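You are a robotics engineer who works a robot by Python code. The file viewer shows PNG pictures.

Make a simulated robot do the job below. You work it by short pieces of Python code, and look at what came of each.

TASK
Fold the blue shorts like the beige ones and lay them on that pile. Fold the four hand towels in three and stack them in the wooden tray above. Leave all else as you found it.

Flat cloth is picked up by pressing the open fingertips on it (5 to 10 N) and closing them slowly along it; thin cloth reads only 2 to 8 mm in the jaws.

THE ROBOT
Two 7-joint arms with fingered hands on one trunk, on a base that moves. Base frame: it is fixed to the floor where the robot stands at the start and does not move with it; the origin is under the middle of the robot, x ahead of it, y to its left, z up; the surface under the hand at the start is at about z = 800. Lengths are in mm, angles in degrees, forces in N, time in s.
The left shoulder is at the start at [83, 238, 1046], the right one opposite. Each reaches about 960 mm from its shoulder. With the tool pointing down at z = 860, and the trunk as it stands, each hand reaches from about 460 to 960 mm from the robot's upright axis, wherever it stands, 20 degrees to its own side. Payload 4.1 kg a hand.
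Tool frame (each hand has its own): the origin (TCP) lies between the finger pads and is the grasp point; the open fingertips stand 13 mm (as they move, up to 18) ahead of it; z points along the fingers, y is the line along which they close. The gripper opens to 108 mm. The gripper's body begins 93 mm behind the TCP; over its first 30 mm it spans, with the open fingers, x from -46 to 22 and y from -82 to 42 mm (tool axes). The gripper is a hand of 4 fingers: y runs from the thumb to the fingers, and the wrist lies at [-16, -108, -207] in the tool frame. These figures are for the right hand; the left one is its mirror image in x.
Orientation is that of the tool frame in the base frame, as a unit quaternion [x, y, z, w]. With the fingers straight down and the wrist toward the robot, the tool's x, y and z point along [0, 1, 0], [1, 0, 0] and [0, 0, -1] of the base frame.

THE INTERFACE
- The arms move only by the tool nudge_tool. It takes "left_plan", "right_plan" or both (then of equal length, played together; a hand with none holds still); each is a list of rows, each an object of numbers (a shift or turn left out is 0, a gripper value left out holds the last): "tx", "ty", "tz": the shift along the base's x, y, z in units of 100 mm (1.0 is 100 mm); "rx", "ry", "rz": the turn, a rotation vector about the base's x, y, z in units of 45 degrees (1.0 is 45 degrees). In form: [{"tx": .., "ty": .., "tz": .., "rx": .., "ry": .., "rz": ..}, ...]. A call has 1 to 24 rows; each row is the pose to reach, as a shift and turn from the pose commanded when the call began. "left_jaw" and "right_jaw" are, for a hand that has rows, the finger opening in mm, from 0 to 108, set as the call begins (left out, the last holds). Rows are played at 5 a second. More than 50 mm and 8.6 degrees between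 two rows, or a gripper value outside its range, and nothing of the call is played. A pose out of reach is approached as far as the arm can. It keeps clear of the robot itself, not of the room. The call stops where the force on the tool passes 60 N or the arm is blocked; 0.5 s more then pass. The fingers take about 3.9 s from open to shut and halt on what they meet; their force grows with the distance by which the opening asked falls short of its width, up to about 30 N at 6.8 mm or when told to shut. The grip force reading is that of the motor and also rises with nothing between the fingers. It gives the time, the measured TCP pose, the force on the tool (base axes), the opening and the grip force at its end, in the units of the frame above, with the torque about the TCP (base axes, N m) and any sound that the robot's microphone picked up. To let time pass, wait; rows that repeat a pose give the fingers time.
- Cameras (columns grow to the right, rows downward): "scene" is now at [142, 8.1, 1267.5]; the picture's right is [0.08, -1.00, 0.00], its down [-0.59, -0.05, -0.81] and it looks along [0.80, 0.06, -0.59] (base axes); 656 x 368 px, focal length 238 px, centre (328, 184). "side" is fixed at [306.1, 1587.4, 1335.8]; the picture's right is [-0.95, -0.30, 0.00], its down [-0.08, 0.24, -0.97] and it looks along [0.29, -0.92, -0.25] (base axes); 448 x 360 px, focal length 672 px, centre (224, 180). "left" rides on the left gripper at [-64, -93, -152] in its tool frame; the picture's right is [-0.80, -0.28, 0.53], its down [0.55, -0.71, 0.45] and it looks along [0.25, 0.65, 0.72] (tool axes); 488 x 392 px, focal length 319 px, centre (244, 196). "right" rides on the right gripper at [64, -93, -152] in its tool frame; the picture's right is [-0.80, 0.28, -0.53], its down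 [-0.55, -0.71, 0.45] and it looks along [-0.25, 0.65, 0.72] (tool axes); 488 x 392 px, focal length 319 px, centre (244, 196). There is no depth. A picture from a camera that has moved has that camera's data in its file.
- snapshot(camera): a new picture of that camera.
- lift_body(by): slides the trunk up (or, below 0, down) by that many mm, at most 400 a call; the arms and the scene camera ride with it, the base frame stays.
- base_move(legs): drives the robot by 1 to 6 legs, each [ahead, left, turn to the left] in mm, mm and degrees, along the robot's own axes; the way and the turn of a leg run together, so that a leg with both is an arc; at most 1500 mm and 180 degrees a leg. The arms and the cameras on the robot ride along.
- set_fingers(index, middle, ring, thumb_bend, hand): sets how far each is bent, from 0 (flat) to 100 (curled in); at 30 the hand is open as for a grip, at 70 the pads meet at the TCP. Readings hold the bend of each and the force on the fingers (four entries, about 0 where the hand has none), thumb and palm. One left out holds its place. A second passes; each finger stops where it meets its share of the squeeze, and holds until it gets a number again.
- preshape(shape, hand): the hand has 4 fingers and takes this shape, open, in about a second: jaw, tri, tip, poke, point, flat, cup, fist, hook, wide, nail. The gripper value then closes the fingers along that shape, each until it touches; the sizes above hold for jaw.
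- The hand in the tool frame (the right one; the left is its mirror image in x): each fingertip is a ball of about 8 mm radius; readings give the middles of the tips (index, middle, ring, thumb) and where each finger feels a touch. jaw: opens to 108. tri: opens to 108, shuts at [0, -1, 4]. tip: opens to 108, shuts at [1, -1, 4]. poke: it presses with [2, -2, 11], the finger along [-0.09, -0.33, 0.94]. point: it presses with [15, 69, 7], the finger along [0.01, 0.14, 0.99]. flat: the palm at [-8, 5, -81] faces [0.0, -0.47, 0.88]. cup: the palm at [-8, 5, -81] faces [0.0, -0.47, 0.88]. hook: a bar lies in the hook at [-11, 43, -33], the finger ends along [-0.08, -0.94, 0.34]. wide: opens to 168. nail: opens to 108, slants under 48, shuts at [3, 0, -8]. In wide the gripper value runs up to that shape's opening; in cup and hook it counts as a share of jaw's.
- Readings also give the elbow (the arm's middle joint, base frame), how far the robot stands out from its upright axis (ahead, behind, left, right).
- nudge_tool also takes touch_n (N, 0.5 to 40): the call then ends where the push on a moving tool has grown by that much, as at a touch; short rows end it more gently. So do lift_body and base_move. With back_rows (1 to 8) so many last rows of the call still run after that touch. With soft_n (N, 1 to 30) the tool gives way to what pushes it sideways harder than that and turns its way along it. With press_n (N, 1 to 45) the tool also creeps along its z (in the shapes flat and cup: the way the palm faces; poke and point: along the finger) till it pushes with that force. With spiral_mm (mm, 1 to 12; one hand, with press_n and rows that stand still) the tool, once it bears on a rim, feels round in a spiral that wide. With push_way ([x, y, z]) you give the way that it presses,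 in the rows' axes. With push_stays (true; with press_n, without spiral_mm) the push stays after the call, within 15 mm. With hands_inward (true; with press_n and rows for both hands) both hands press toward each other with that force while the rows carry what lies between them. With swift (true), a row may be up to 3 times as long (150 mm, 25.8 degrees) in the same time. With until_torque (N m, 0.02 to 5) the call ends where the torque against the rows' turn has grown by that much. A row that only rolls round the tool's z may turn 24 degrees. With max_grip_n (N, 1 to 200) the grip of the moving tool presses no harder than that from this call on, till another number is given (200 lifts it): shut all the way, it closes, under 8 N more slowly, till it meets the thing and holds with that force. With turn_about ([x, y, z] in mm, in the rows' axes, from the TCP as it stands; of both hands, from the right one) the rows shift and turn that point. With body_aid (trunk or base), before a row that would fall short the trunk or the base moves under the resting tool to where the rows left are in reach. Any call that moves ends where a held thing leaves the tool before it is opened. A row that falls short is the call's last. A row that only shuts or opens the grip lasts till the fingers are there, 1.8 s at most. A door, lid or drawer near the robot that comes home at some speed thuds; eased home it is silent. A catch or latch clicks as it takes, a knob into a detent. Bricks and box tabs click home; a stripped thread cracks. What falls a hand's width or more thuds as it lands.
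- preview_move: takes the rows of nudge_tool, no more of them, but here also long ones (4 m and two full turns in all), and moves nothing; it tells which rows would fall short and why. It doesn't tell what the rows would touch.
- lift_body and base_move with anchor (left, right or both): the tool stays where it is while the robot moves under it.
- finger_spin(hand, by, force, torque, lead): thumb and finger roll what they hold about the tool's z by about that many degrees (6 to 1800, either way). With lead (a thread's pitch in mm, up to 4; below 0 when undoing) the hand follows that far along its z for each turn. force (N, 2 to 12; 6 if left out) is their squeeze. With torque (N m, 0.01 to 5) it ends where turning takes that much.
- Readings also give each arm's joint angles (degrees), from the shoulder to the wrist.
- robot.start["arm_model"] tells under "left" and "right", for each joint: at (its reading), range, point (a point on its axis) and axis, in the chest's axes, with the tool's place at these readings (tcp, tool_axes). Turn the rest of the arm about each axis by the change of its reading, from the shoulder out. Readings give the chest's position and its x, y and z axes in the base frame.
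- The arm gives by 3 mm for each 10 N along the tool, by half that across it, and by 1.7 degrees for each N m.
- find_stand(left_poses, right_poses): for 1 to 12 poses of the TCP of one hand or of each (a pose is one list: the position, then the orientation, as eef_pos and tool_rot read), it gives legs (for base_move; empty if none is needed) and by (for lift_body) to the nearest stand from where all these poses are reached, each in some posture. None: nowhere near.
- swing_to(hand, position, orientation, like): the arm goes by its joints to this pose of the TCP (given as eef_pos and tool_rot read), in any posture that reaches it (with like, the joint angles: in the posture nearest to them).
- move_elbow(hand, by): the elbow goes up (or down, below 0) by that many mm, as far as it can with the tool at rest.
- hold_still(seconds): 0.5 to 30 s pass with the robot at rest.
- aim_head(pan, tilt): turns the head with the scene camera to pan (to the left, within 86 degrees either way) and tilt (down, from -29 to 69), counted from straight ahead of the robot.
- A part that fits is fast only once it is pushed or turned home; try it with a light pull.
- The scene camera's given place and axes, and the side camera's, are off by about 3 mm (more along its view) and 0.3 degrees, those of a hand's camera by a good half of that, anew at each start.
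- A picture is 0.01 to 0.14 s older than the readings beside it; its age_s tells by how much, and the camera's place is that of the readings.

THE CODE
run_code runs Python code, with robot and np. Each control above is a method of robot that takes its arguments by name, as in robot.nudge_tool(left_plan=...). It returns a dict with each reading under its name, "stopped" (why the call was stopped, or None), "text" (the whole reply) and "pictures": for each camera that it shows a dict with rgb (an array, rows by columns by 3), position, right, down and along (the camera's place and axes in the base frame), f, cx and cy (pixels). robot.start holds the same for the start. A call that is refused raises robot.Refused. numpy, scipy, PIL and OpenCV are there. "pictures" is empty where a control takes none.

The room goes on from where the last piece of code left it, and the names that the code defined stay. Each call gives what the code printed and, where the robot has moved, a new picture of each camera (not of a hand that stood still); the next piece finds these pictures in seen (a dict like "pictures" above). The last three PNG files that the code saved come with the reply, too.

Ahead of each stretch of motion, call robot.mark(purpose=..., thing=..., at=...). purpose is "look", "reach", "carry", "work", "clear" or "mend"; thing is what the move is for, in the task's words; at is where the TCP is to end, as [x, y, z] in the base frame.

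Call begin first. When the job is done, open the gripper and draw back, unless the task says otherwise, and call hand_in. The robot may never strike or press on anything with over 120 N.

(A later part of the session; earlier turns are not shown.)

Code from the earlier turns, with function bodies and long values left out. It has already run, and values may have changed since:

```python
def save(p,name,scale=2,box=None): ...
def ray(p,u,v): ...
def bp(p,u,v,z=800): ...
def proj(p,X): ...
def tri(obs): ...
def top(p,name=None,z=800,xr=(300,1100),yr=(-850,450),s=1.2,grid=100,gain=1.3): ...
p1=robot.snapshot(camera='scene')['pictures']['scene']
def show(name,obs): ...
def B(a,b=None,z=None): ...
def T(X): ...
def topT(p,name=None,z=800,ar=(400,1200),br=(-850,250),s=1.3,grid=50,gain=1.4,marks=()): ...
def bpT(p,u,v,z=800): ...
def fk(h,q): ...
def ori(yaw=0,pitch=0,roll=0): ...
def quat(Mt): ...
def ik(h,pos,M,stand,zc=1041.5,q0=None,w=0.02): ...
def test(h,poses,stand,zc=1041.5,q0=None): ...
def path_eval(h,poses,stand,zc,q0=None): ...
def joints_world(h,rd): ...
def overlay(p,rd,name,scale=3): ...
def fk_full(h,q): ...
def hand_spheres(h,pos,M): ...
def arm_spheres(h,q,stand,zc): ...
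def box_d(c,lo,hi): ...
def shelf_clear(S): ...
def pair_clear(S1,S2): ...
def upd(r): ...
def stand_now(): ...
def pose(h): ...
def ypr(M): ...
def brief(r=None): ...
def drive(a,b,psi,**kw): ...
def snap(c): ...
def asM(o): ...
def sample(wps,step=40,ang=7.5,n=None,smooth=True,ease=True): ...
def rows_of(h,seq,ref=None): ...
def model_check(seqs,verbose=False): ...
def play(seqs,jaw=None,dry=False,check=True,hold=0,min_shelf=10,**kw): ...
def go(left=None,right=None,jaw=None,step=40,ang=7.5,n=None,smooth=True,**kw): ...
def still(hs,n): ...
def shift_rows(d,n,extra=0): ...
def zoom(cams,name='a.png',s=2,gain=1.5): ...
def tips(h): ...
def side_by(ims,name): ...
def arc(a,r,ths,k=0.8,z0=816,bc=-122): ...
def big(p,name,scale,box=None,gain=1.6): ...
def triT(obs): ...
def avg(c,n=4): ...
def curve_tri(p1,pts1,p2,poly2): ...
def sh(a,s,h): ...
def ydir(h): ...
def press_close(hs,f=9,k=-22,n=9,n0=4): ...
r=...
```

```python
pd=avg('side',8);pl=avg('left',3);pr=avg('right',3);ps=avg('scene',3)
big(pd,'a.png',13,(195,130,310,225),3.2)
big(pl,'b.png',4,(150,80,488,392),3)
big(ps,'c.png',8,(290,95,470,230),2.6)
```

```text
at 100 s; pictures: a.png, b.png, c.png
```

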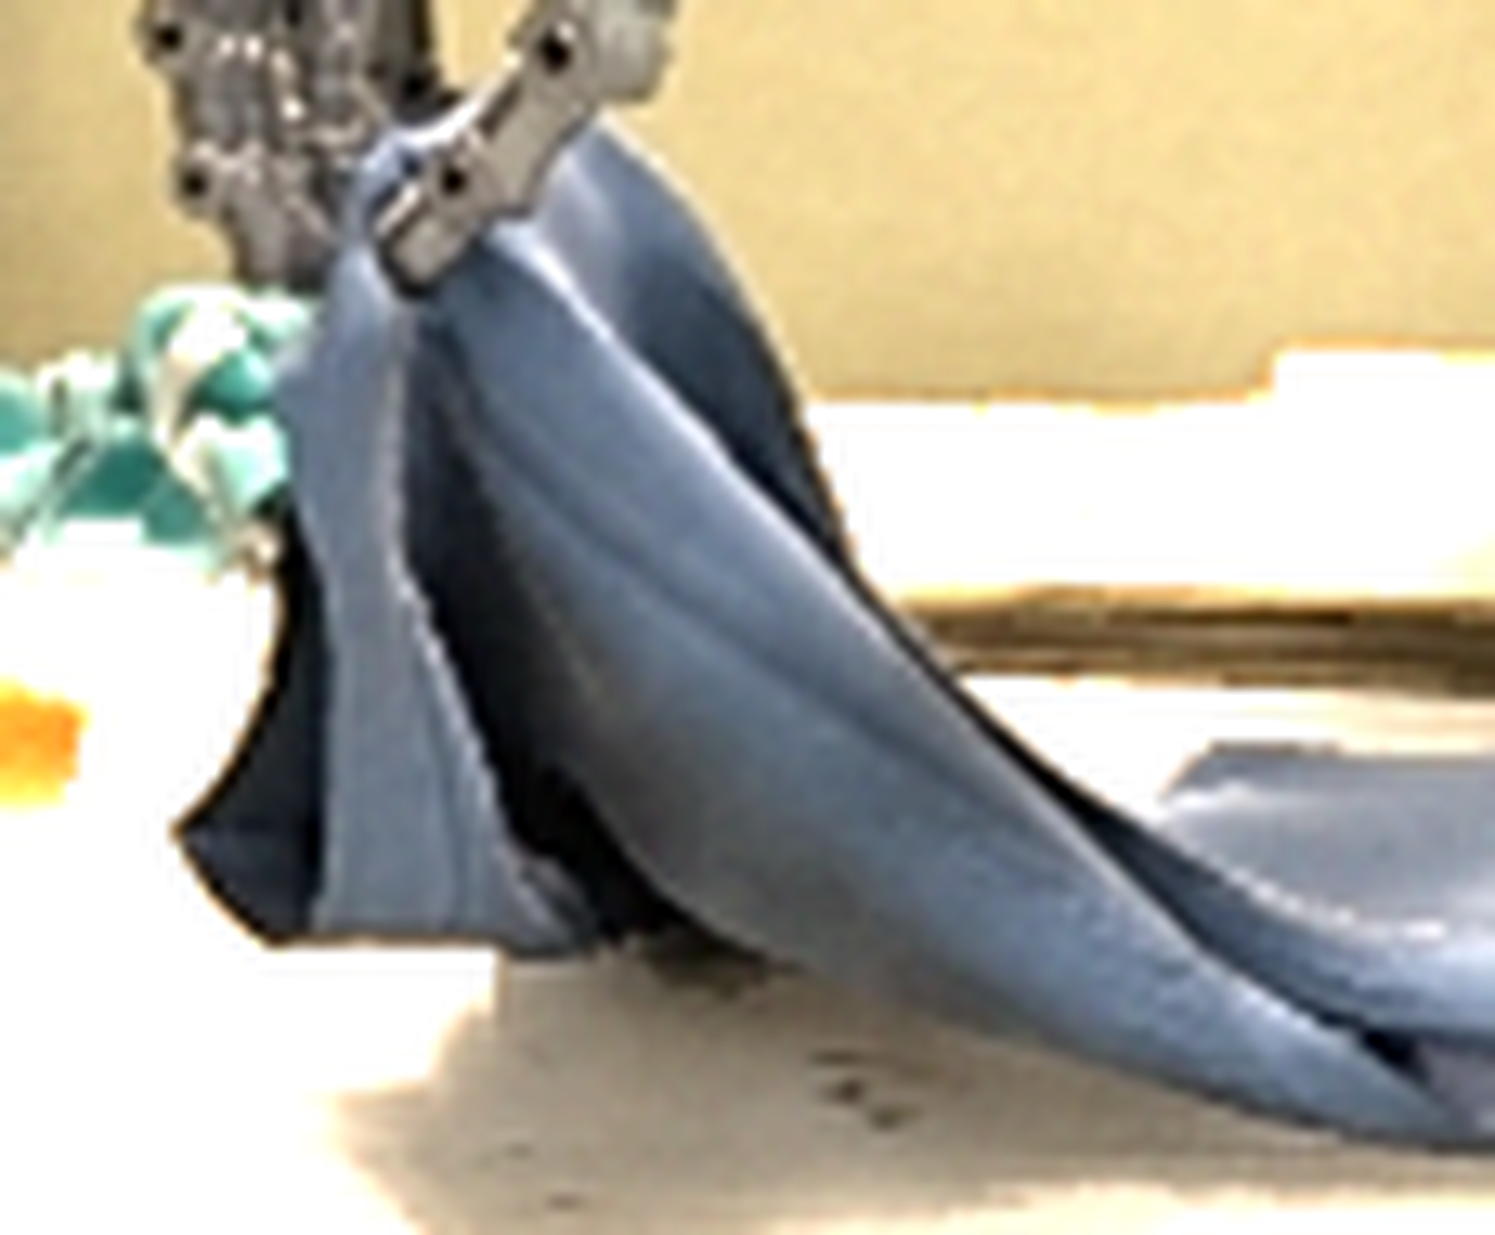

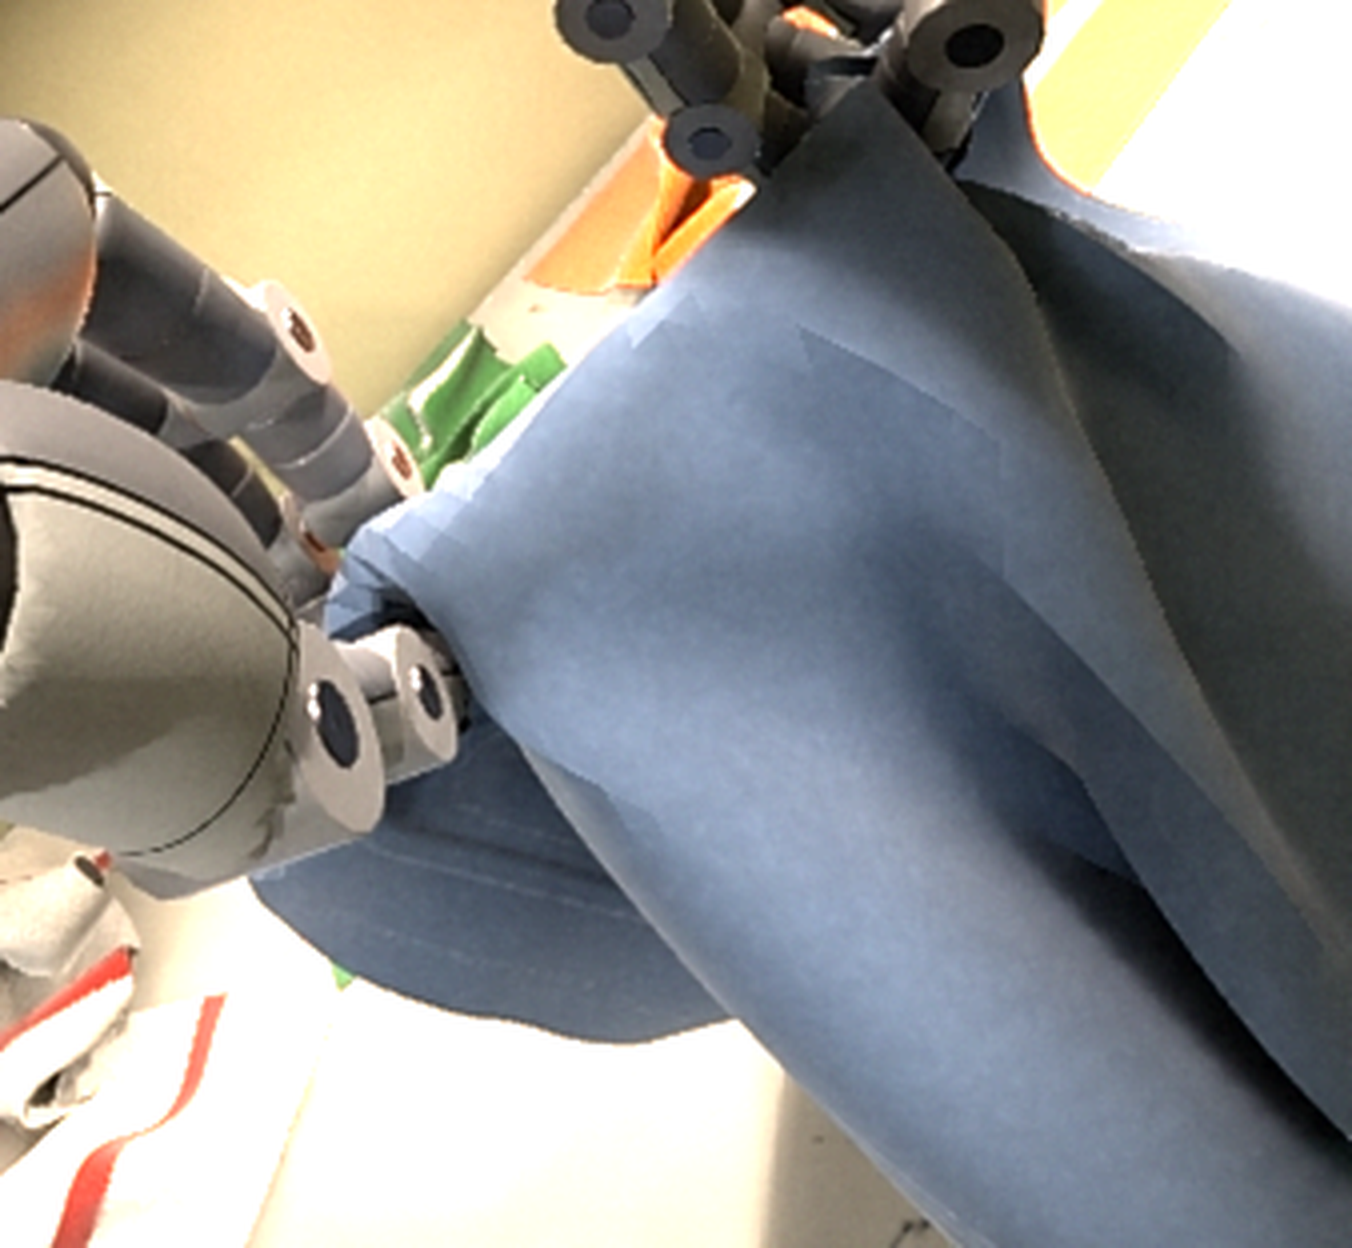

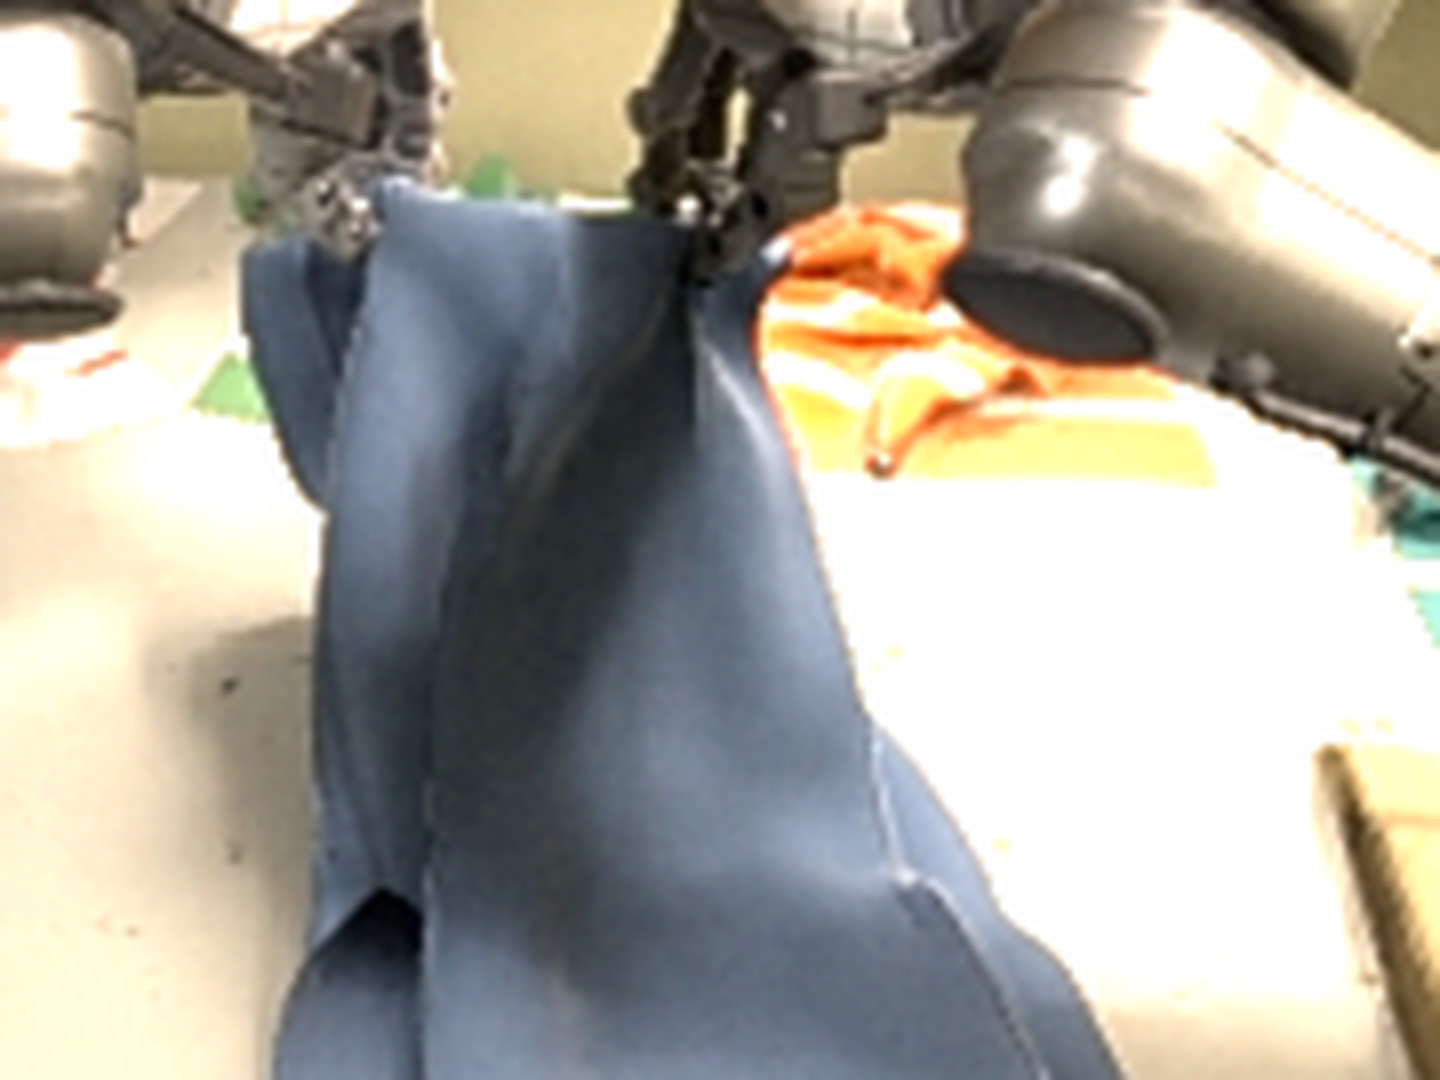

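```python
for x,y in [(180,830),(270,945),(400,940),(550,958)]:
    print(np.round(bpT(pd,195+x/13,130+y/13,803)),np.round(bpT(pd,195+x/13,130+y/13,820)))
robot.mark(purpose="mend",thing="blue shorts",at=B(822,-62,828).tolist())
r=go(left=[((806,-105,925),(-25,10,0)),((817,-72,862),(-25,4,0))],right=[((808,-228,925),(25,10,0)),((819,-195,862),(25,4,0))],step=20)
brief(r);print(r['left_fingertips'],r['right_fingertips'])
zoom(['left','right'],s=1.7,gain=2.2)
big(avg('side',3),'b.png',9,(170,140,370,245),2.4)
```

```text
[ 879. -348.  803.] [ 868. -288.  820.]
[ 844. -260.  803.] [ 834. -203.  820.]
[ 817. -268.  803.] [ 808. -211.  820.]
[ 783. -260.  803.] [ 775. -203.  820.]
8 rows {'shelf': 80, 'pair': 44, 'err': 0} reach ok
stopped: None | t 102.5 {}
left [817.2 -71.1 861.3] ypr [-24.9   3.9  -0.2] F [-0.8 -3.6  0.1] gap 14.1 grip 30.4 ff [0.0, 0.0, 0.0, 0.1, 0.0, 0.0] q [ 84.  33. -88.  89.  57. -42.  51.]
right [ 818.6 -194.4  861.7] ypr [25.1  3.7  0.1] F [1.6 3.3 1.1] gap 8.0 grip 30.4 ff [0.0, 0.0, 0.0, 0.0, 0.0, 0.0] q [ 47.  44. -43. 109.  36. -78.  49.]
stand [  88.6 -195.6   14.7] 1120.4
[[-7.6, 23.4, 3.9], [10.3, 18.5, 3.7], [28.3, 17.9, 0.0], [-3.1, 3.7, -0.6]] [[9.3, 15.2, 4.3], [-10.8, 14.8, 3.3], [-26.8, 12.8, 0.9], [3.5, 0.3, 1.6]]
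at 103 s; pictures: scene, right, left, side, a.png, b.png
```

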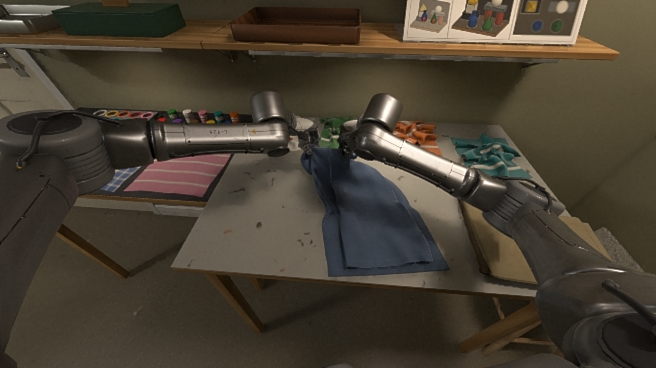

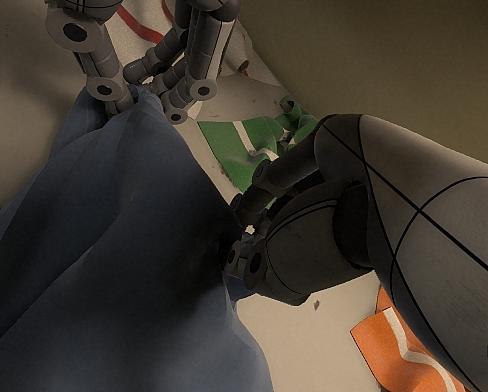

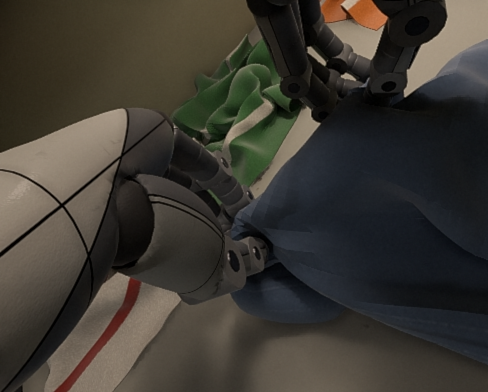

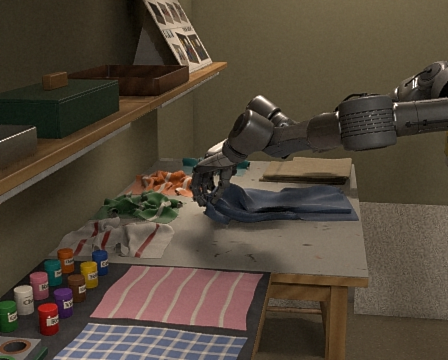

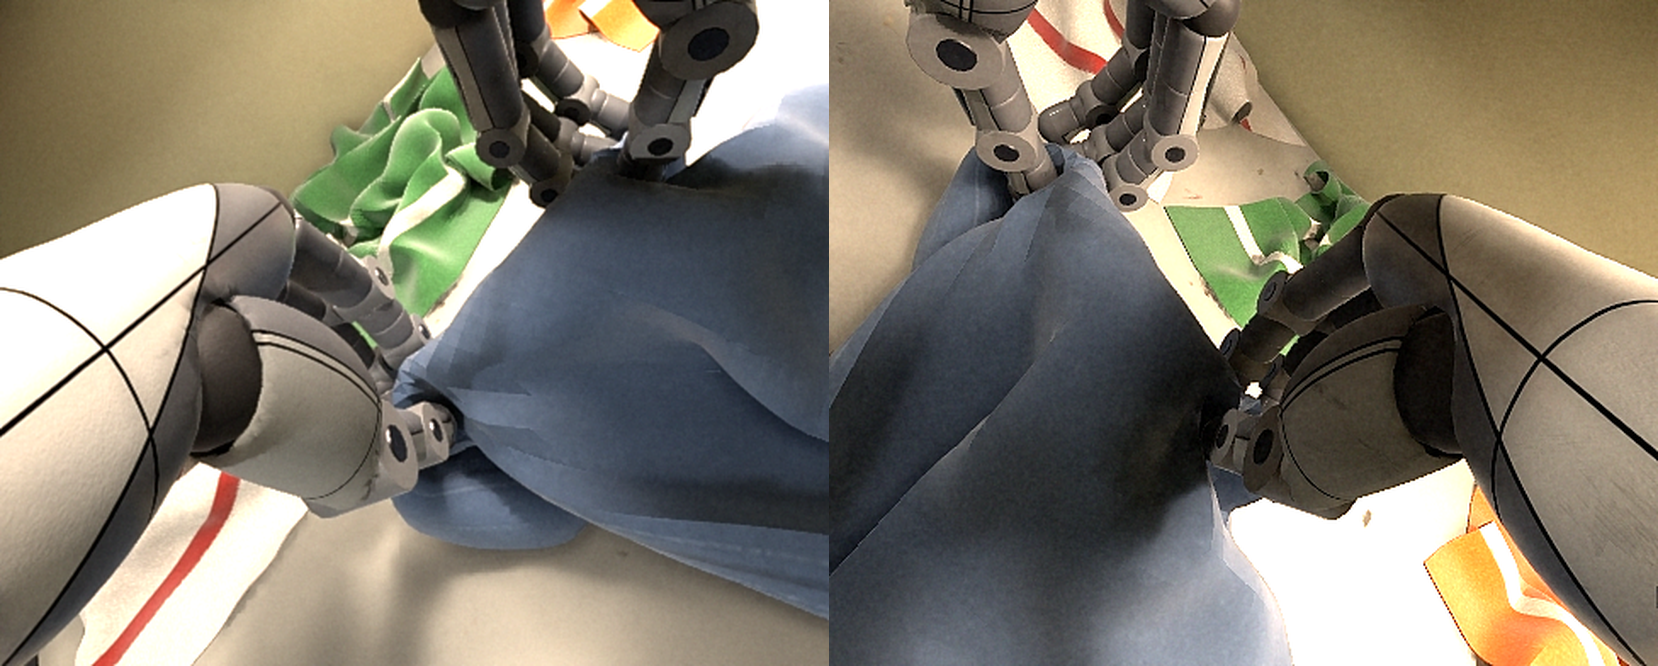

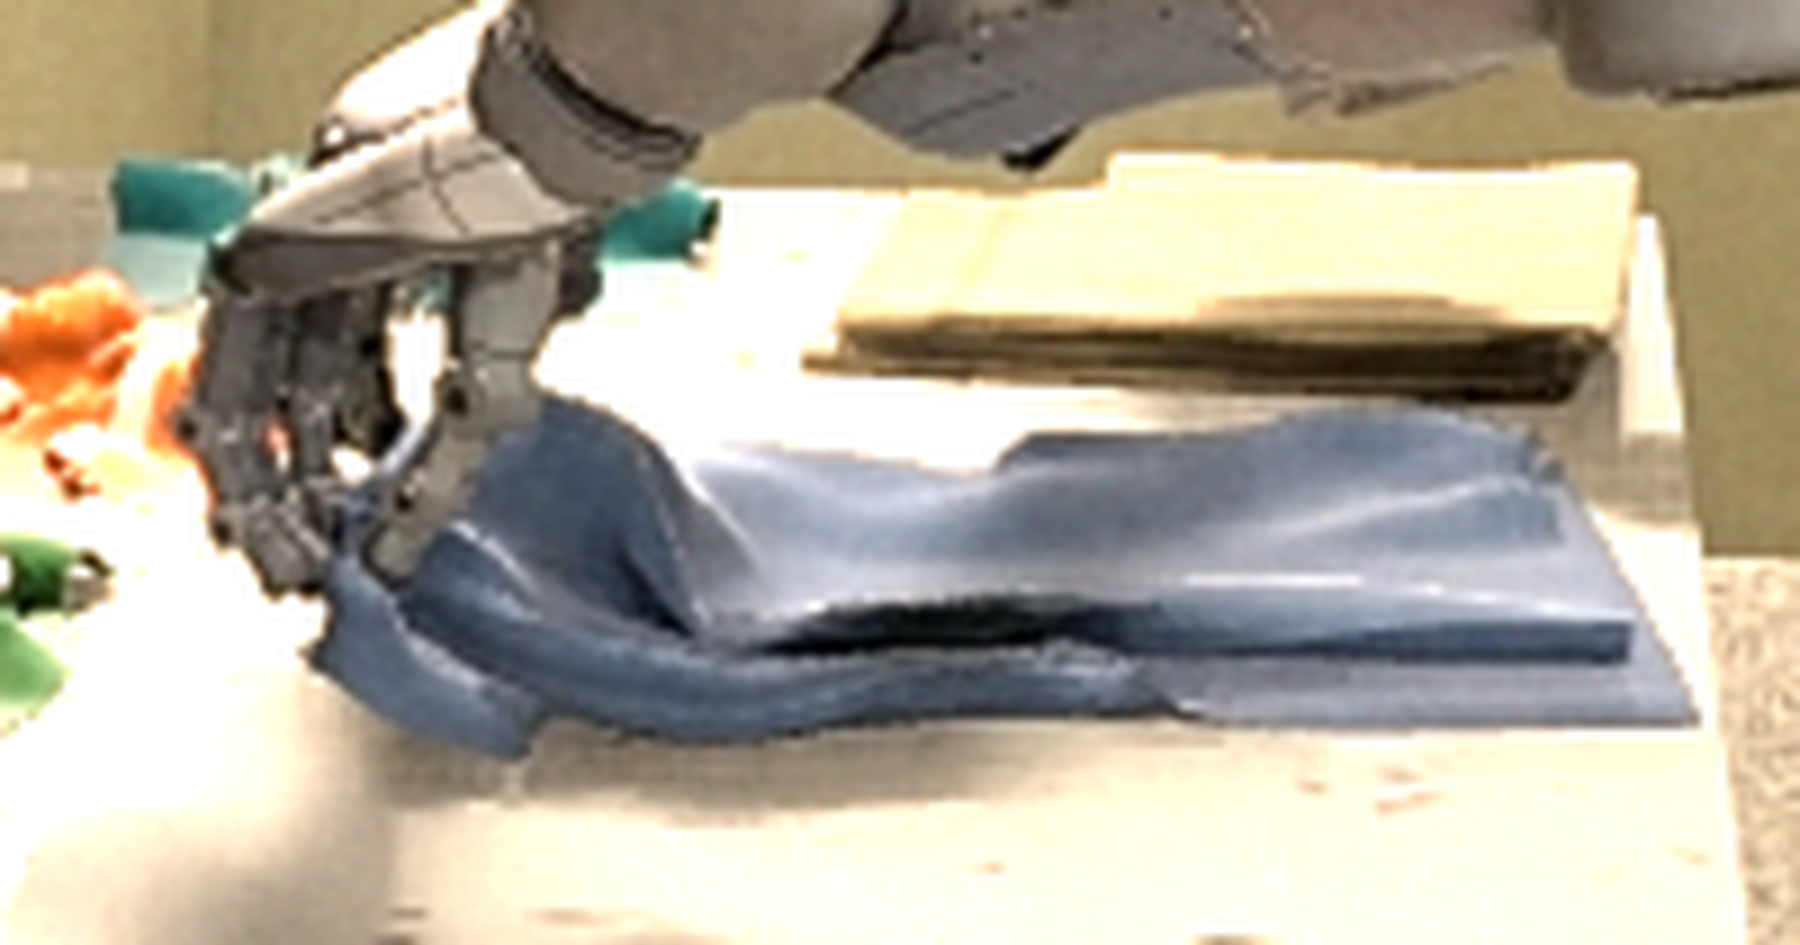

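```python
robot.mark(purpose="mend",thing="blue shorts",at=B(690,-270,1340).tolist())
r=go(left=[((815,-68,868),None),((812,-62,880),None),((790,-30,930),(-32,8,0)),((720,40,1010),(-50,25,0)),((660,60,1050),(-62,42,0))],
     right=[((819,-195,864),None),((818,-197,868),None),((800,-215,930),(22,10,0)),((740,-255,1130),(15,25,0)),((700,-275,1340),(10,40,0))],jaw=dict(left=70),step=26)
brief(r);print(r['right_fingertips'])
r=upd(robot.aim_head(pan=-15,tilt=28))
big(avg('side',3),'b.png',4,(120,0,400,270),2.4)
big(avg('scene',2),'c.png',3,(180,0,520,368),2.2)
zoom(['left','right'],s=1.7,gain=2.2)
```

```text
20 rows {'shelf': 84, 'pair': 82, 'err': 0} reach ok
stopped: None | t 107.8 {}
left [ 660.2   60.2 1051.6] ypr [-61.7  41.9  -0.3] F [ 1.5  0.2 -0.8] gap 68.7 grip 0.1 ff [0.1, 0.1, 0.0, 0.0, 0.1, 0.1] q [ 59.  69. -44. 112. 135. -32. -44.]
right [ 700.6 -275.1 1339.6] ypr [ 9.8 40.2  0.2] F [ 0.9  1.1 -2.1] gap 6.9 grip 30.5 ff [0.0, 0.0, 0.1, 0.0, 0.0, 0.0] q [  86.   70.  -33.  135.   50. -102.   72.]
stand [  88.6 -195.6   14.7] 1121.5
[[10.0, 17.5, 3.7], [-10.1, 16.1, 4.6], [-26.8, 12.8, 0.9], [3.4, 0.8, 1.0]]
at 111 s; pictures: scene, right, left, side, b.png, c.png, a.png
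```

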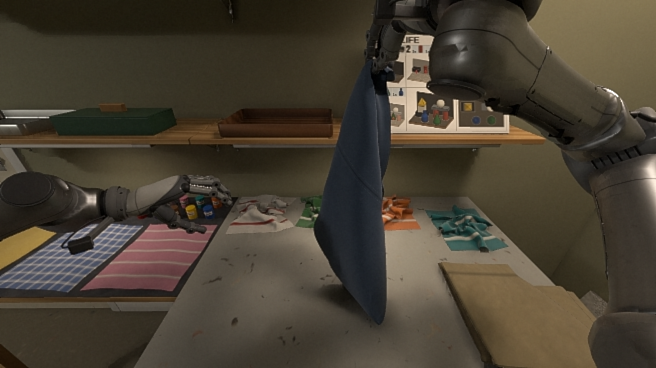

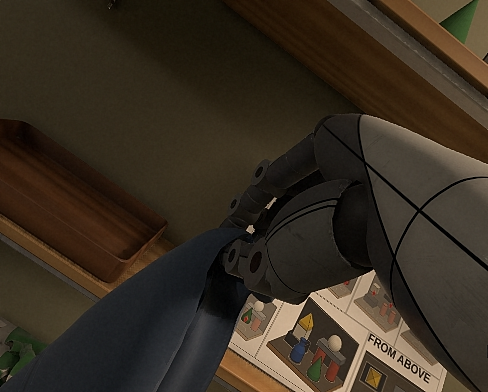

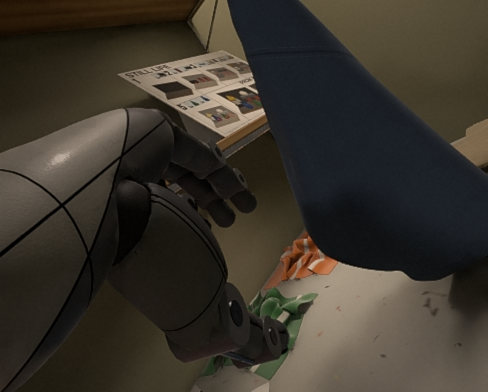

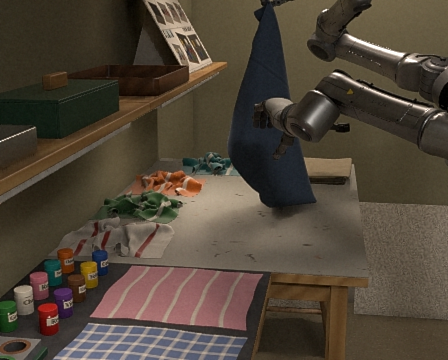

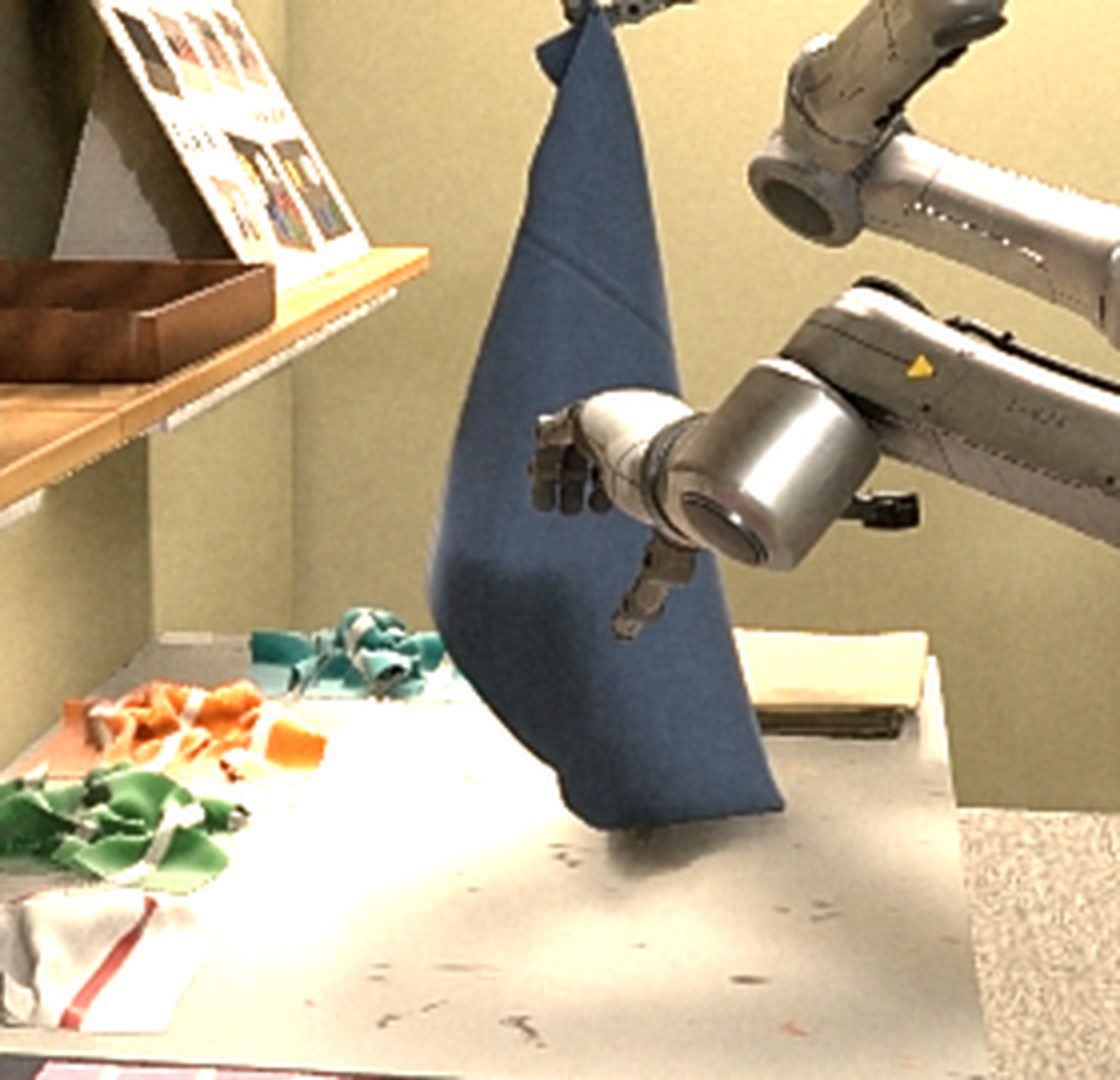

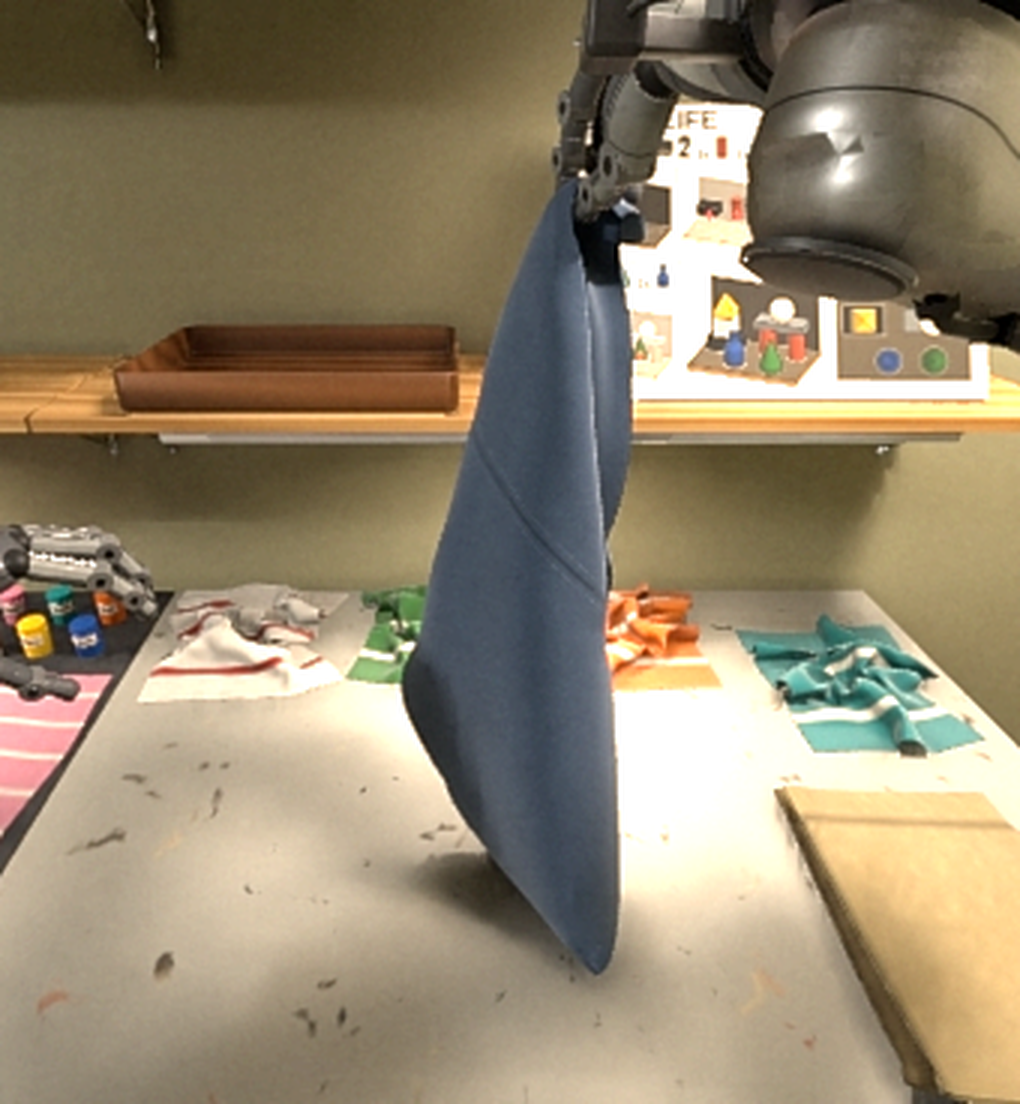

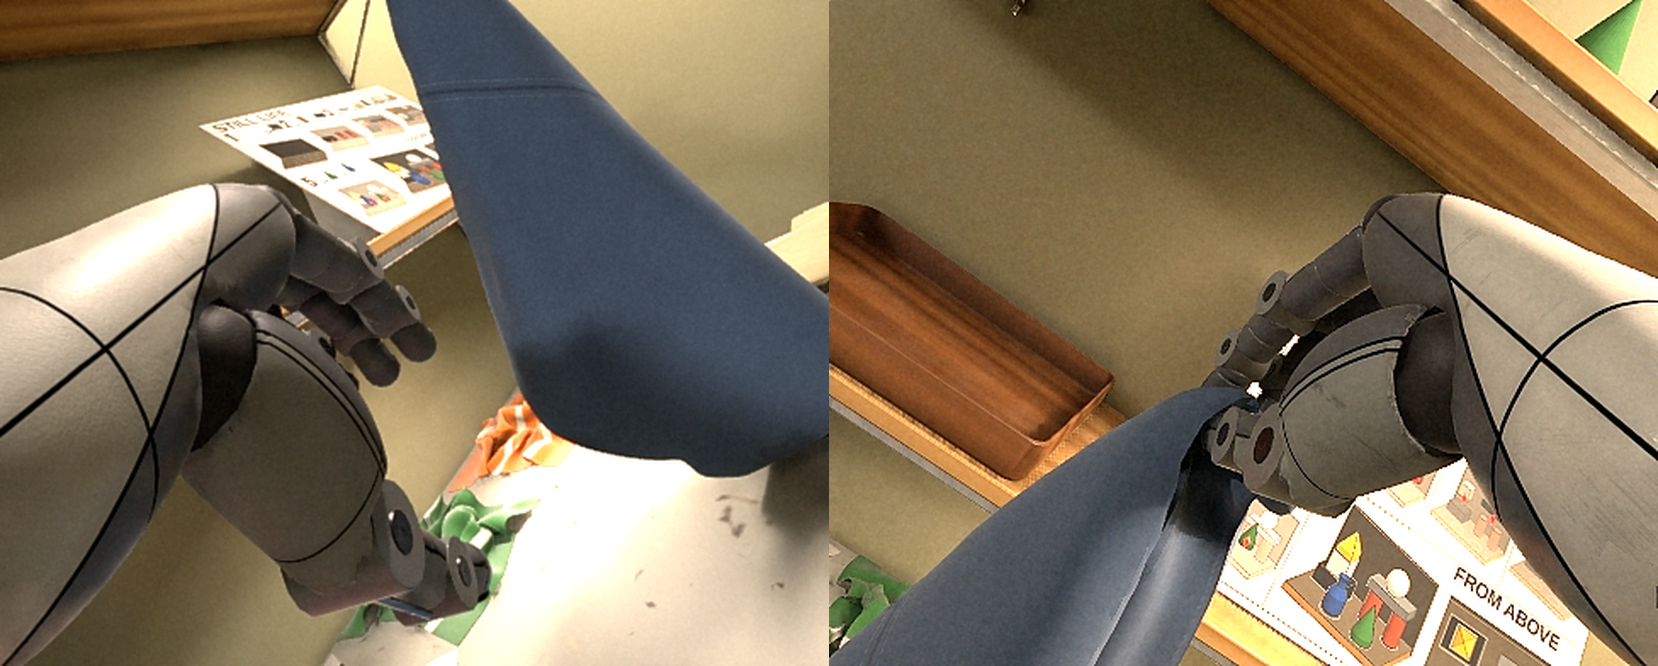

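```python
r=go(right=[((690,-270,1370),(50,38,0)),((680,-260,1385),(105,35,0))],ang=6)
brief(r)
pd=avg('side',2);ps=avg('scene',2);pl=avg('left',2);pr=snap('right')
big(pd,'b.png',4,(120,0,400,270),2.4)
big(ps,'c.png',3,(180,0,520,368),2.2)
big(pl,'a.png',3,None,2.6)
```

```text
16 rows {'shelf': 209, 'pair': 385, 'err': 0} reach ok
stopped: None | t 114.2 {}
left [ 659.5   60.5 1051.6] ypr [-61.7  41.9  -0.3] F [ 1.9  0.4 -1.5] gap 68.7 grip 0.0 ff [0.0, 0.0, 0.1, 0.0, 0.0, 0.1] q [ 59.  69. -44. 112. 135. -32. -44.]
right [ 679.8 -259.8 1385.5] ypr [105.1  34.9  -0.3] F [ 1.  -0.5 -1.6] gap 6.9 grip 30.3 ff [0.0, 0.0, 0.0, 0.0, 0.1, 0.1] q [ 83.  55.  -1.  81. 128. -96. -16.]
stand [  88.6 -195.6   14.7] 1121.4
at 117 s; pictures: scene, right, side, b.png, c.png, a.png
```

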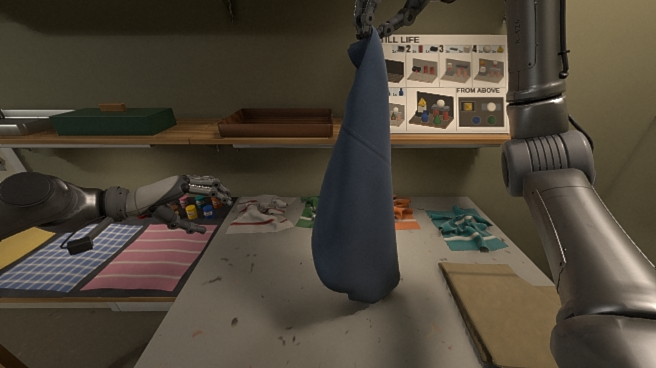

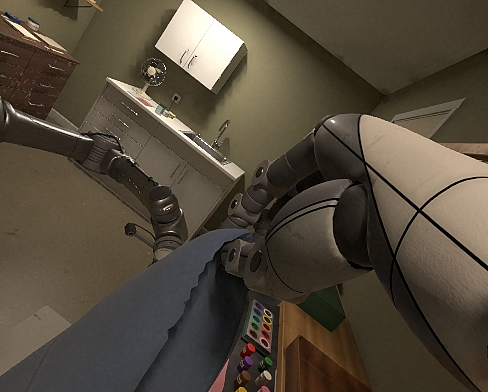

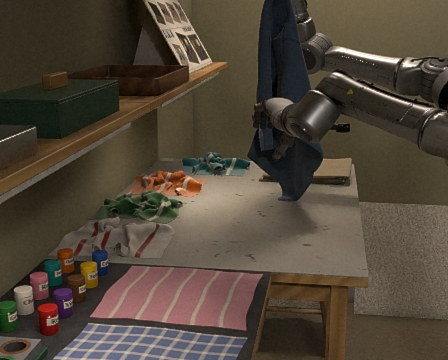

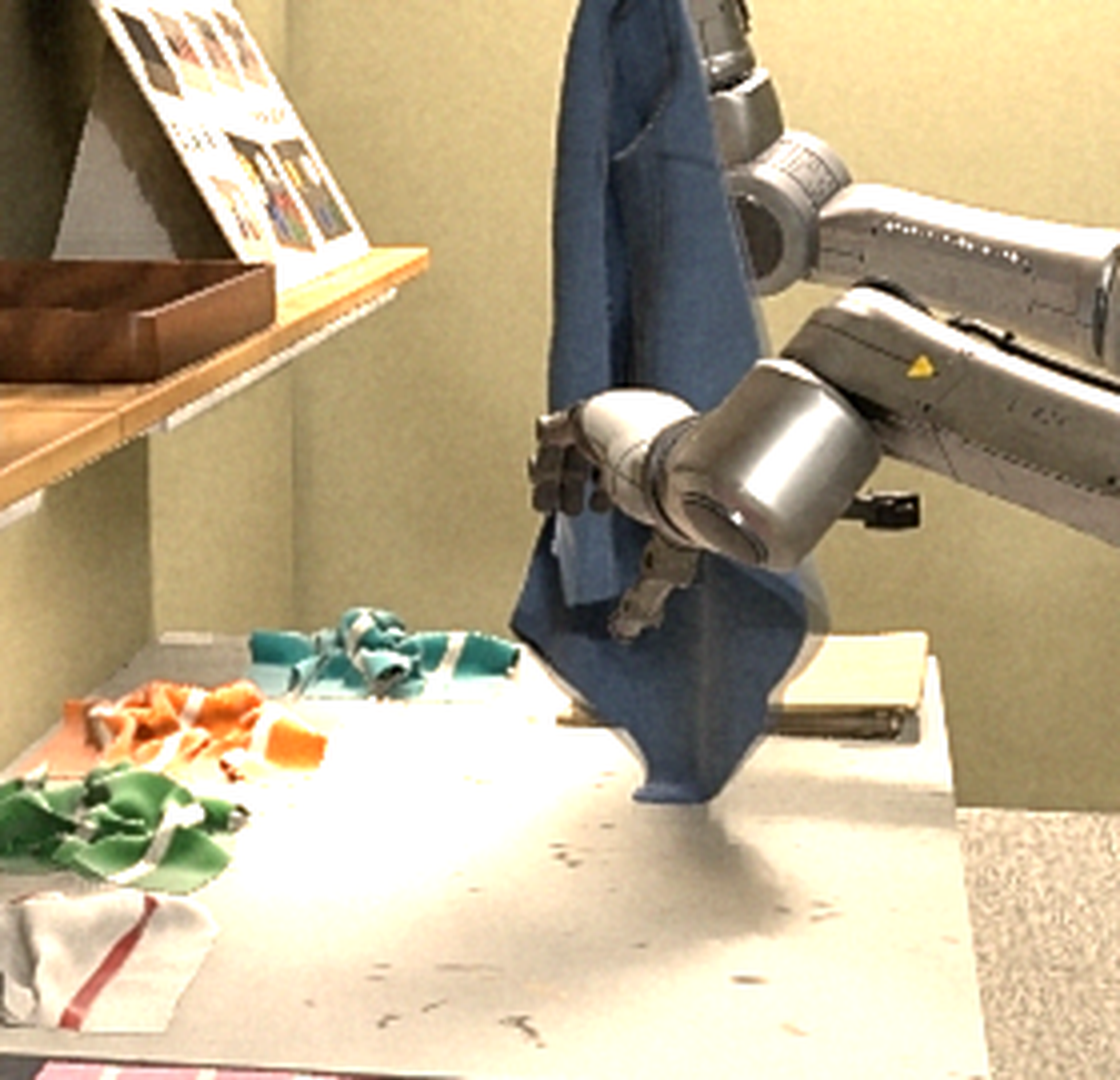

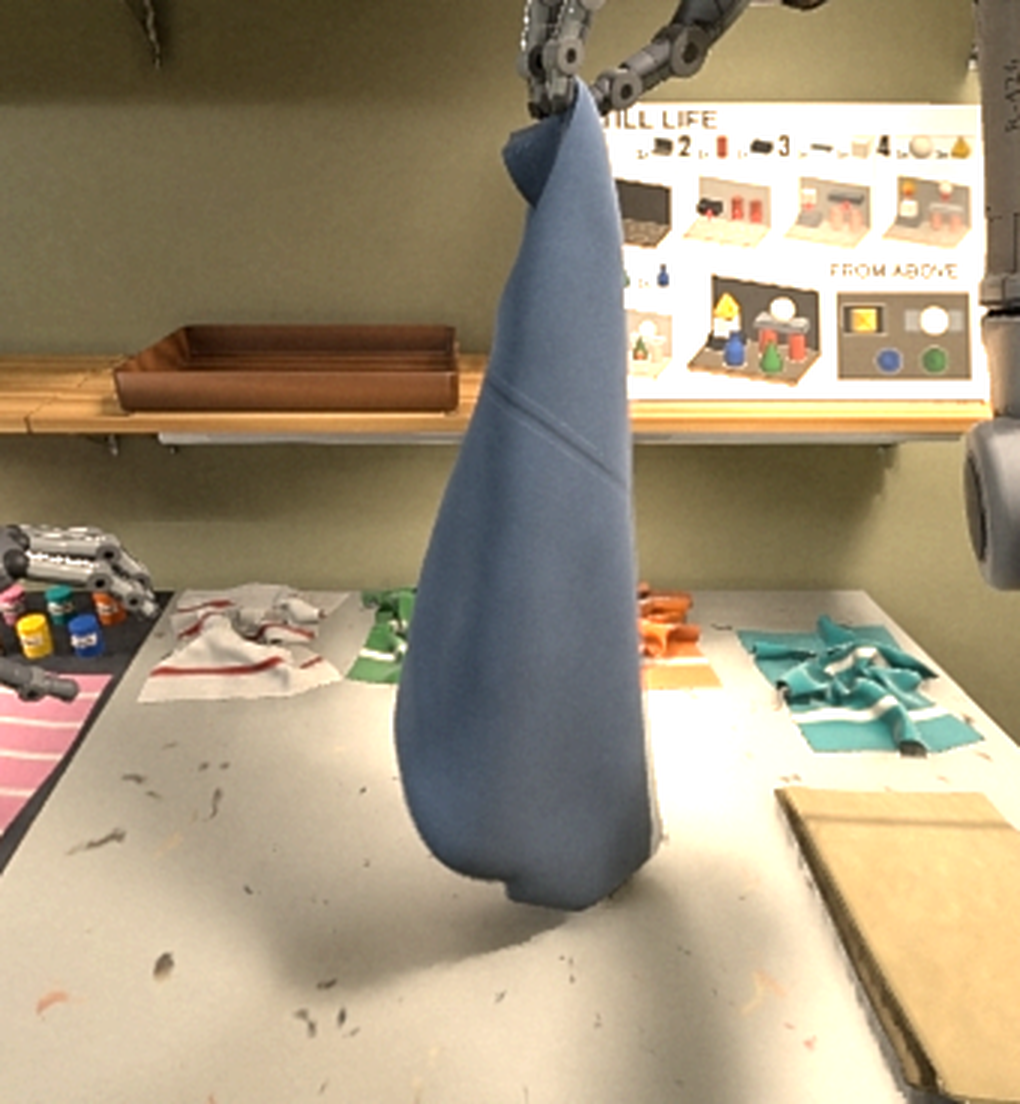

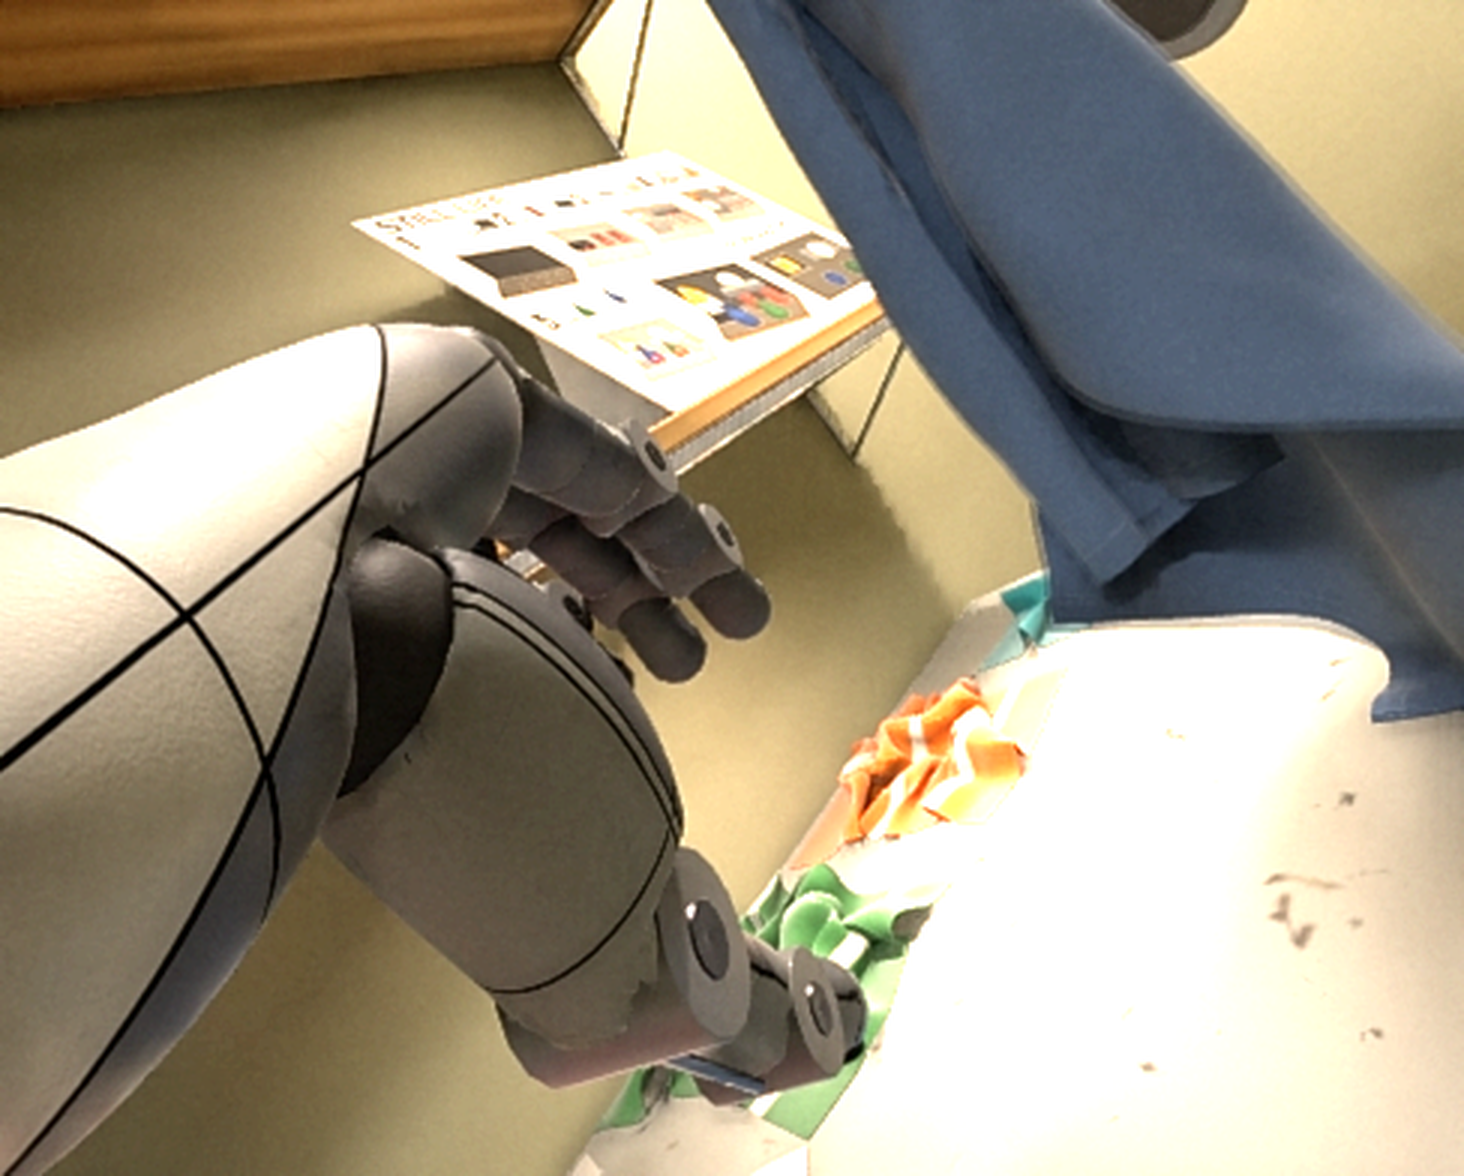

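```python
pl=avg('left',8);pd=avg('side',8);ps=avg('scene',4)
big(pl,'a.png',6,(230,0,488,220),3.8)
big(pd,'b.png',7,(230,0,350,150),3.5)
```

```text
at 117 s; pictures: a.png, b.png
```

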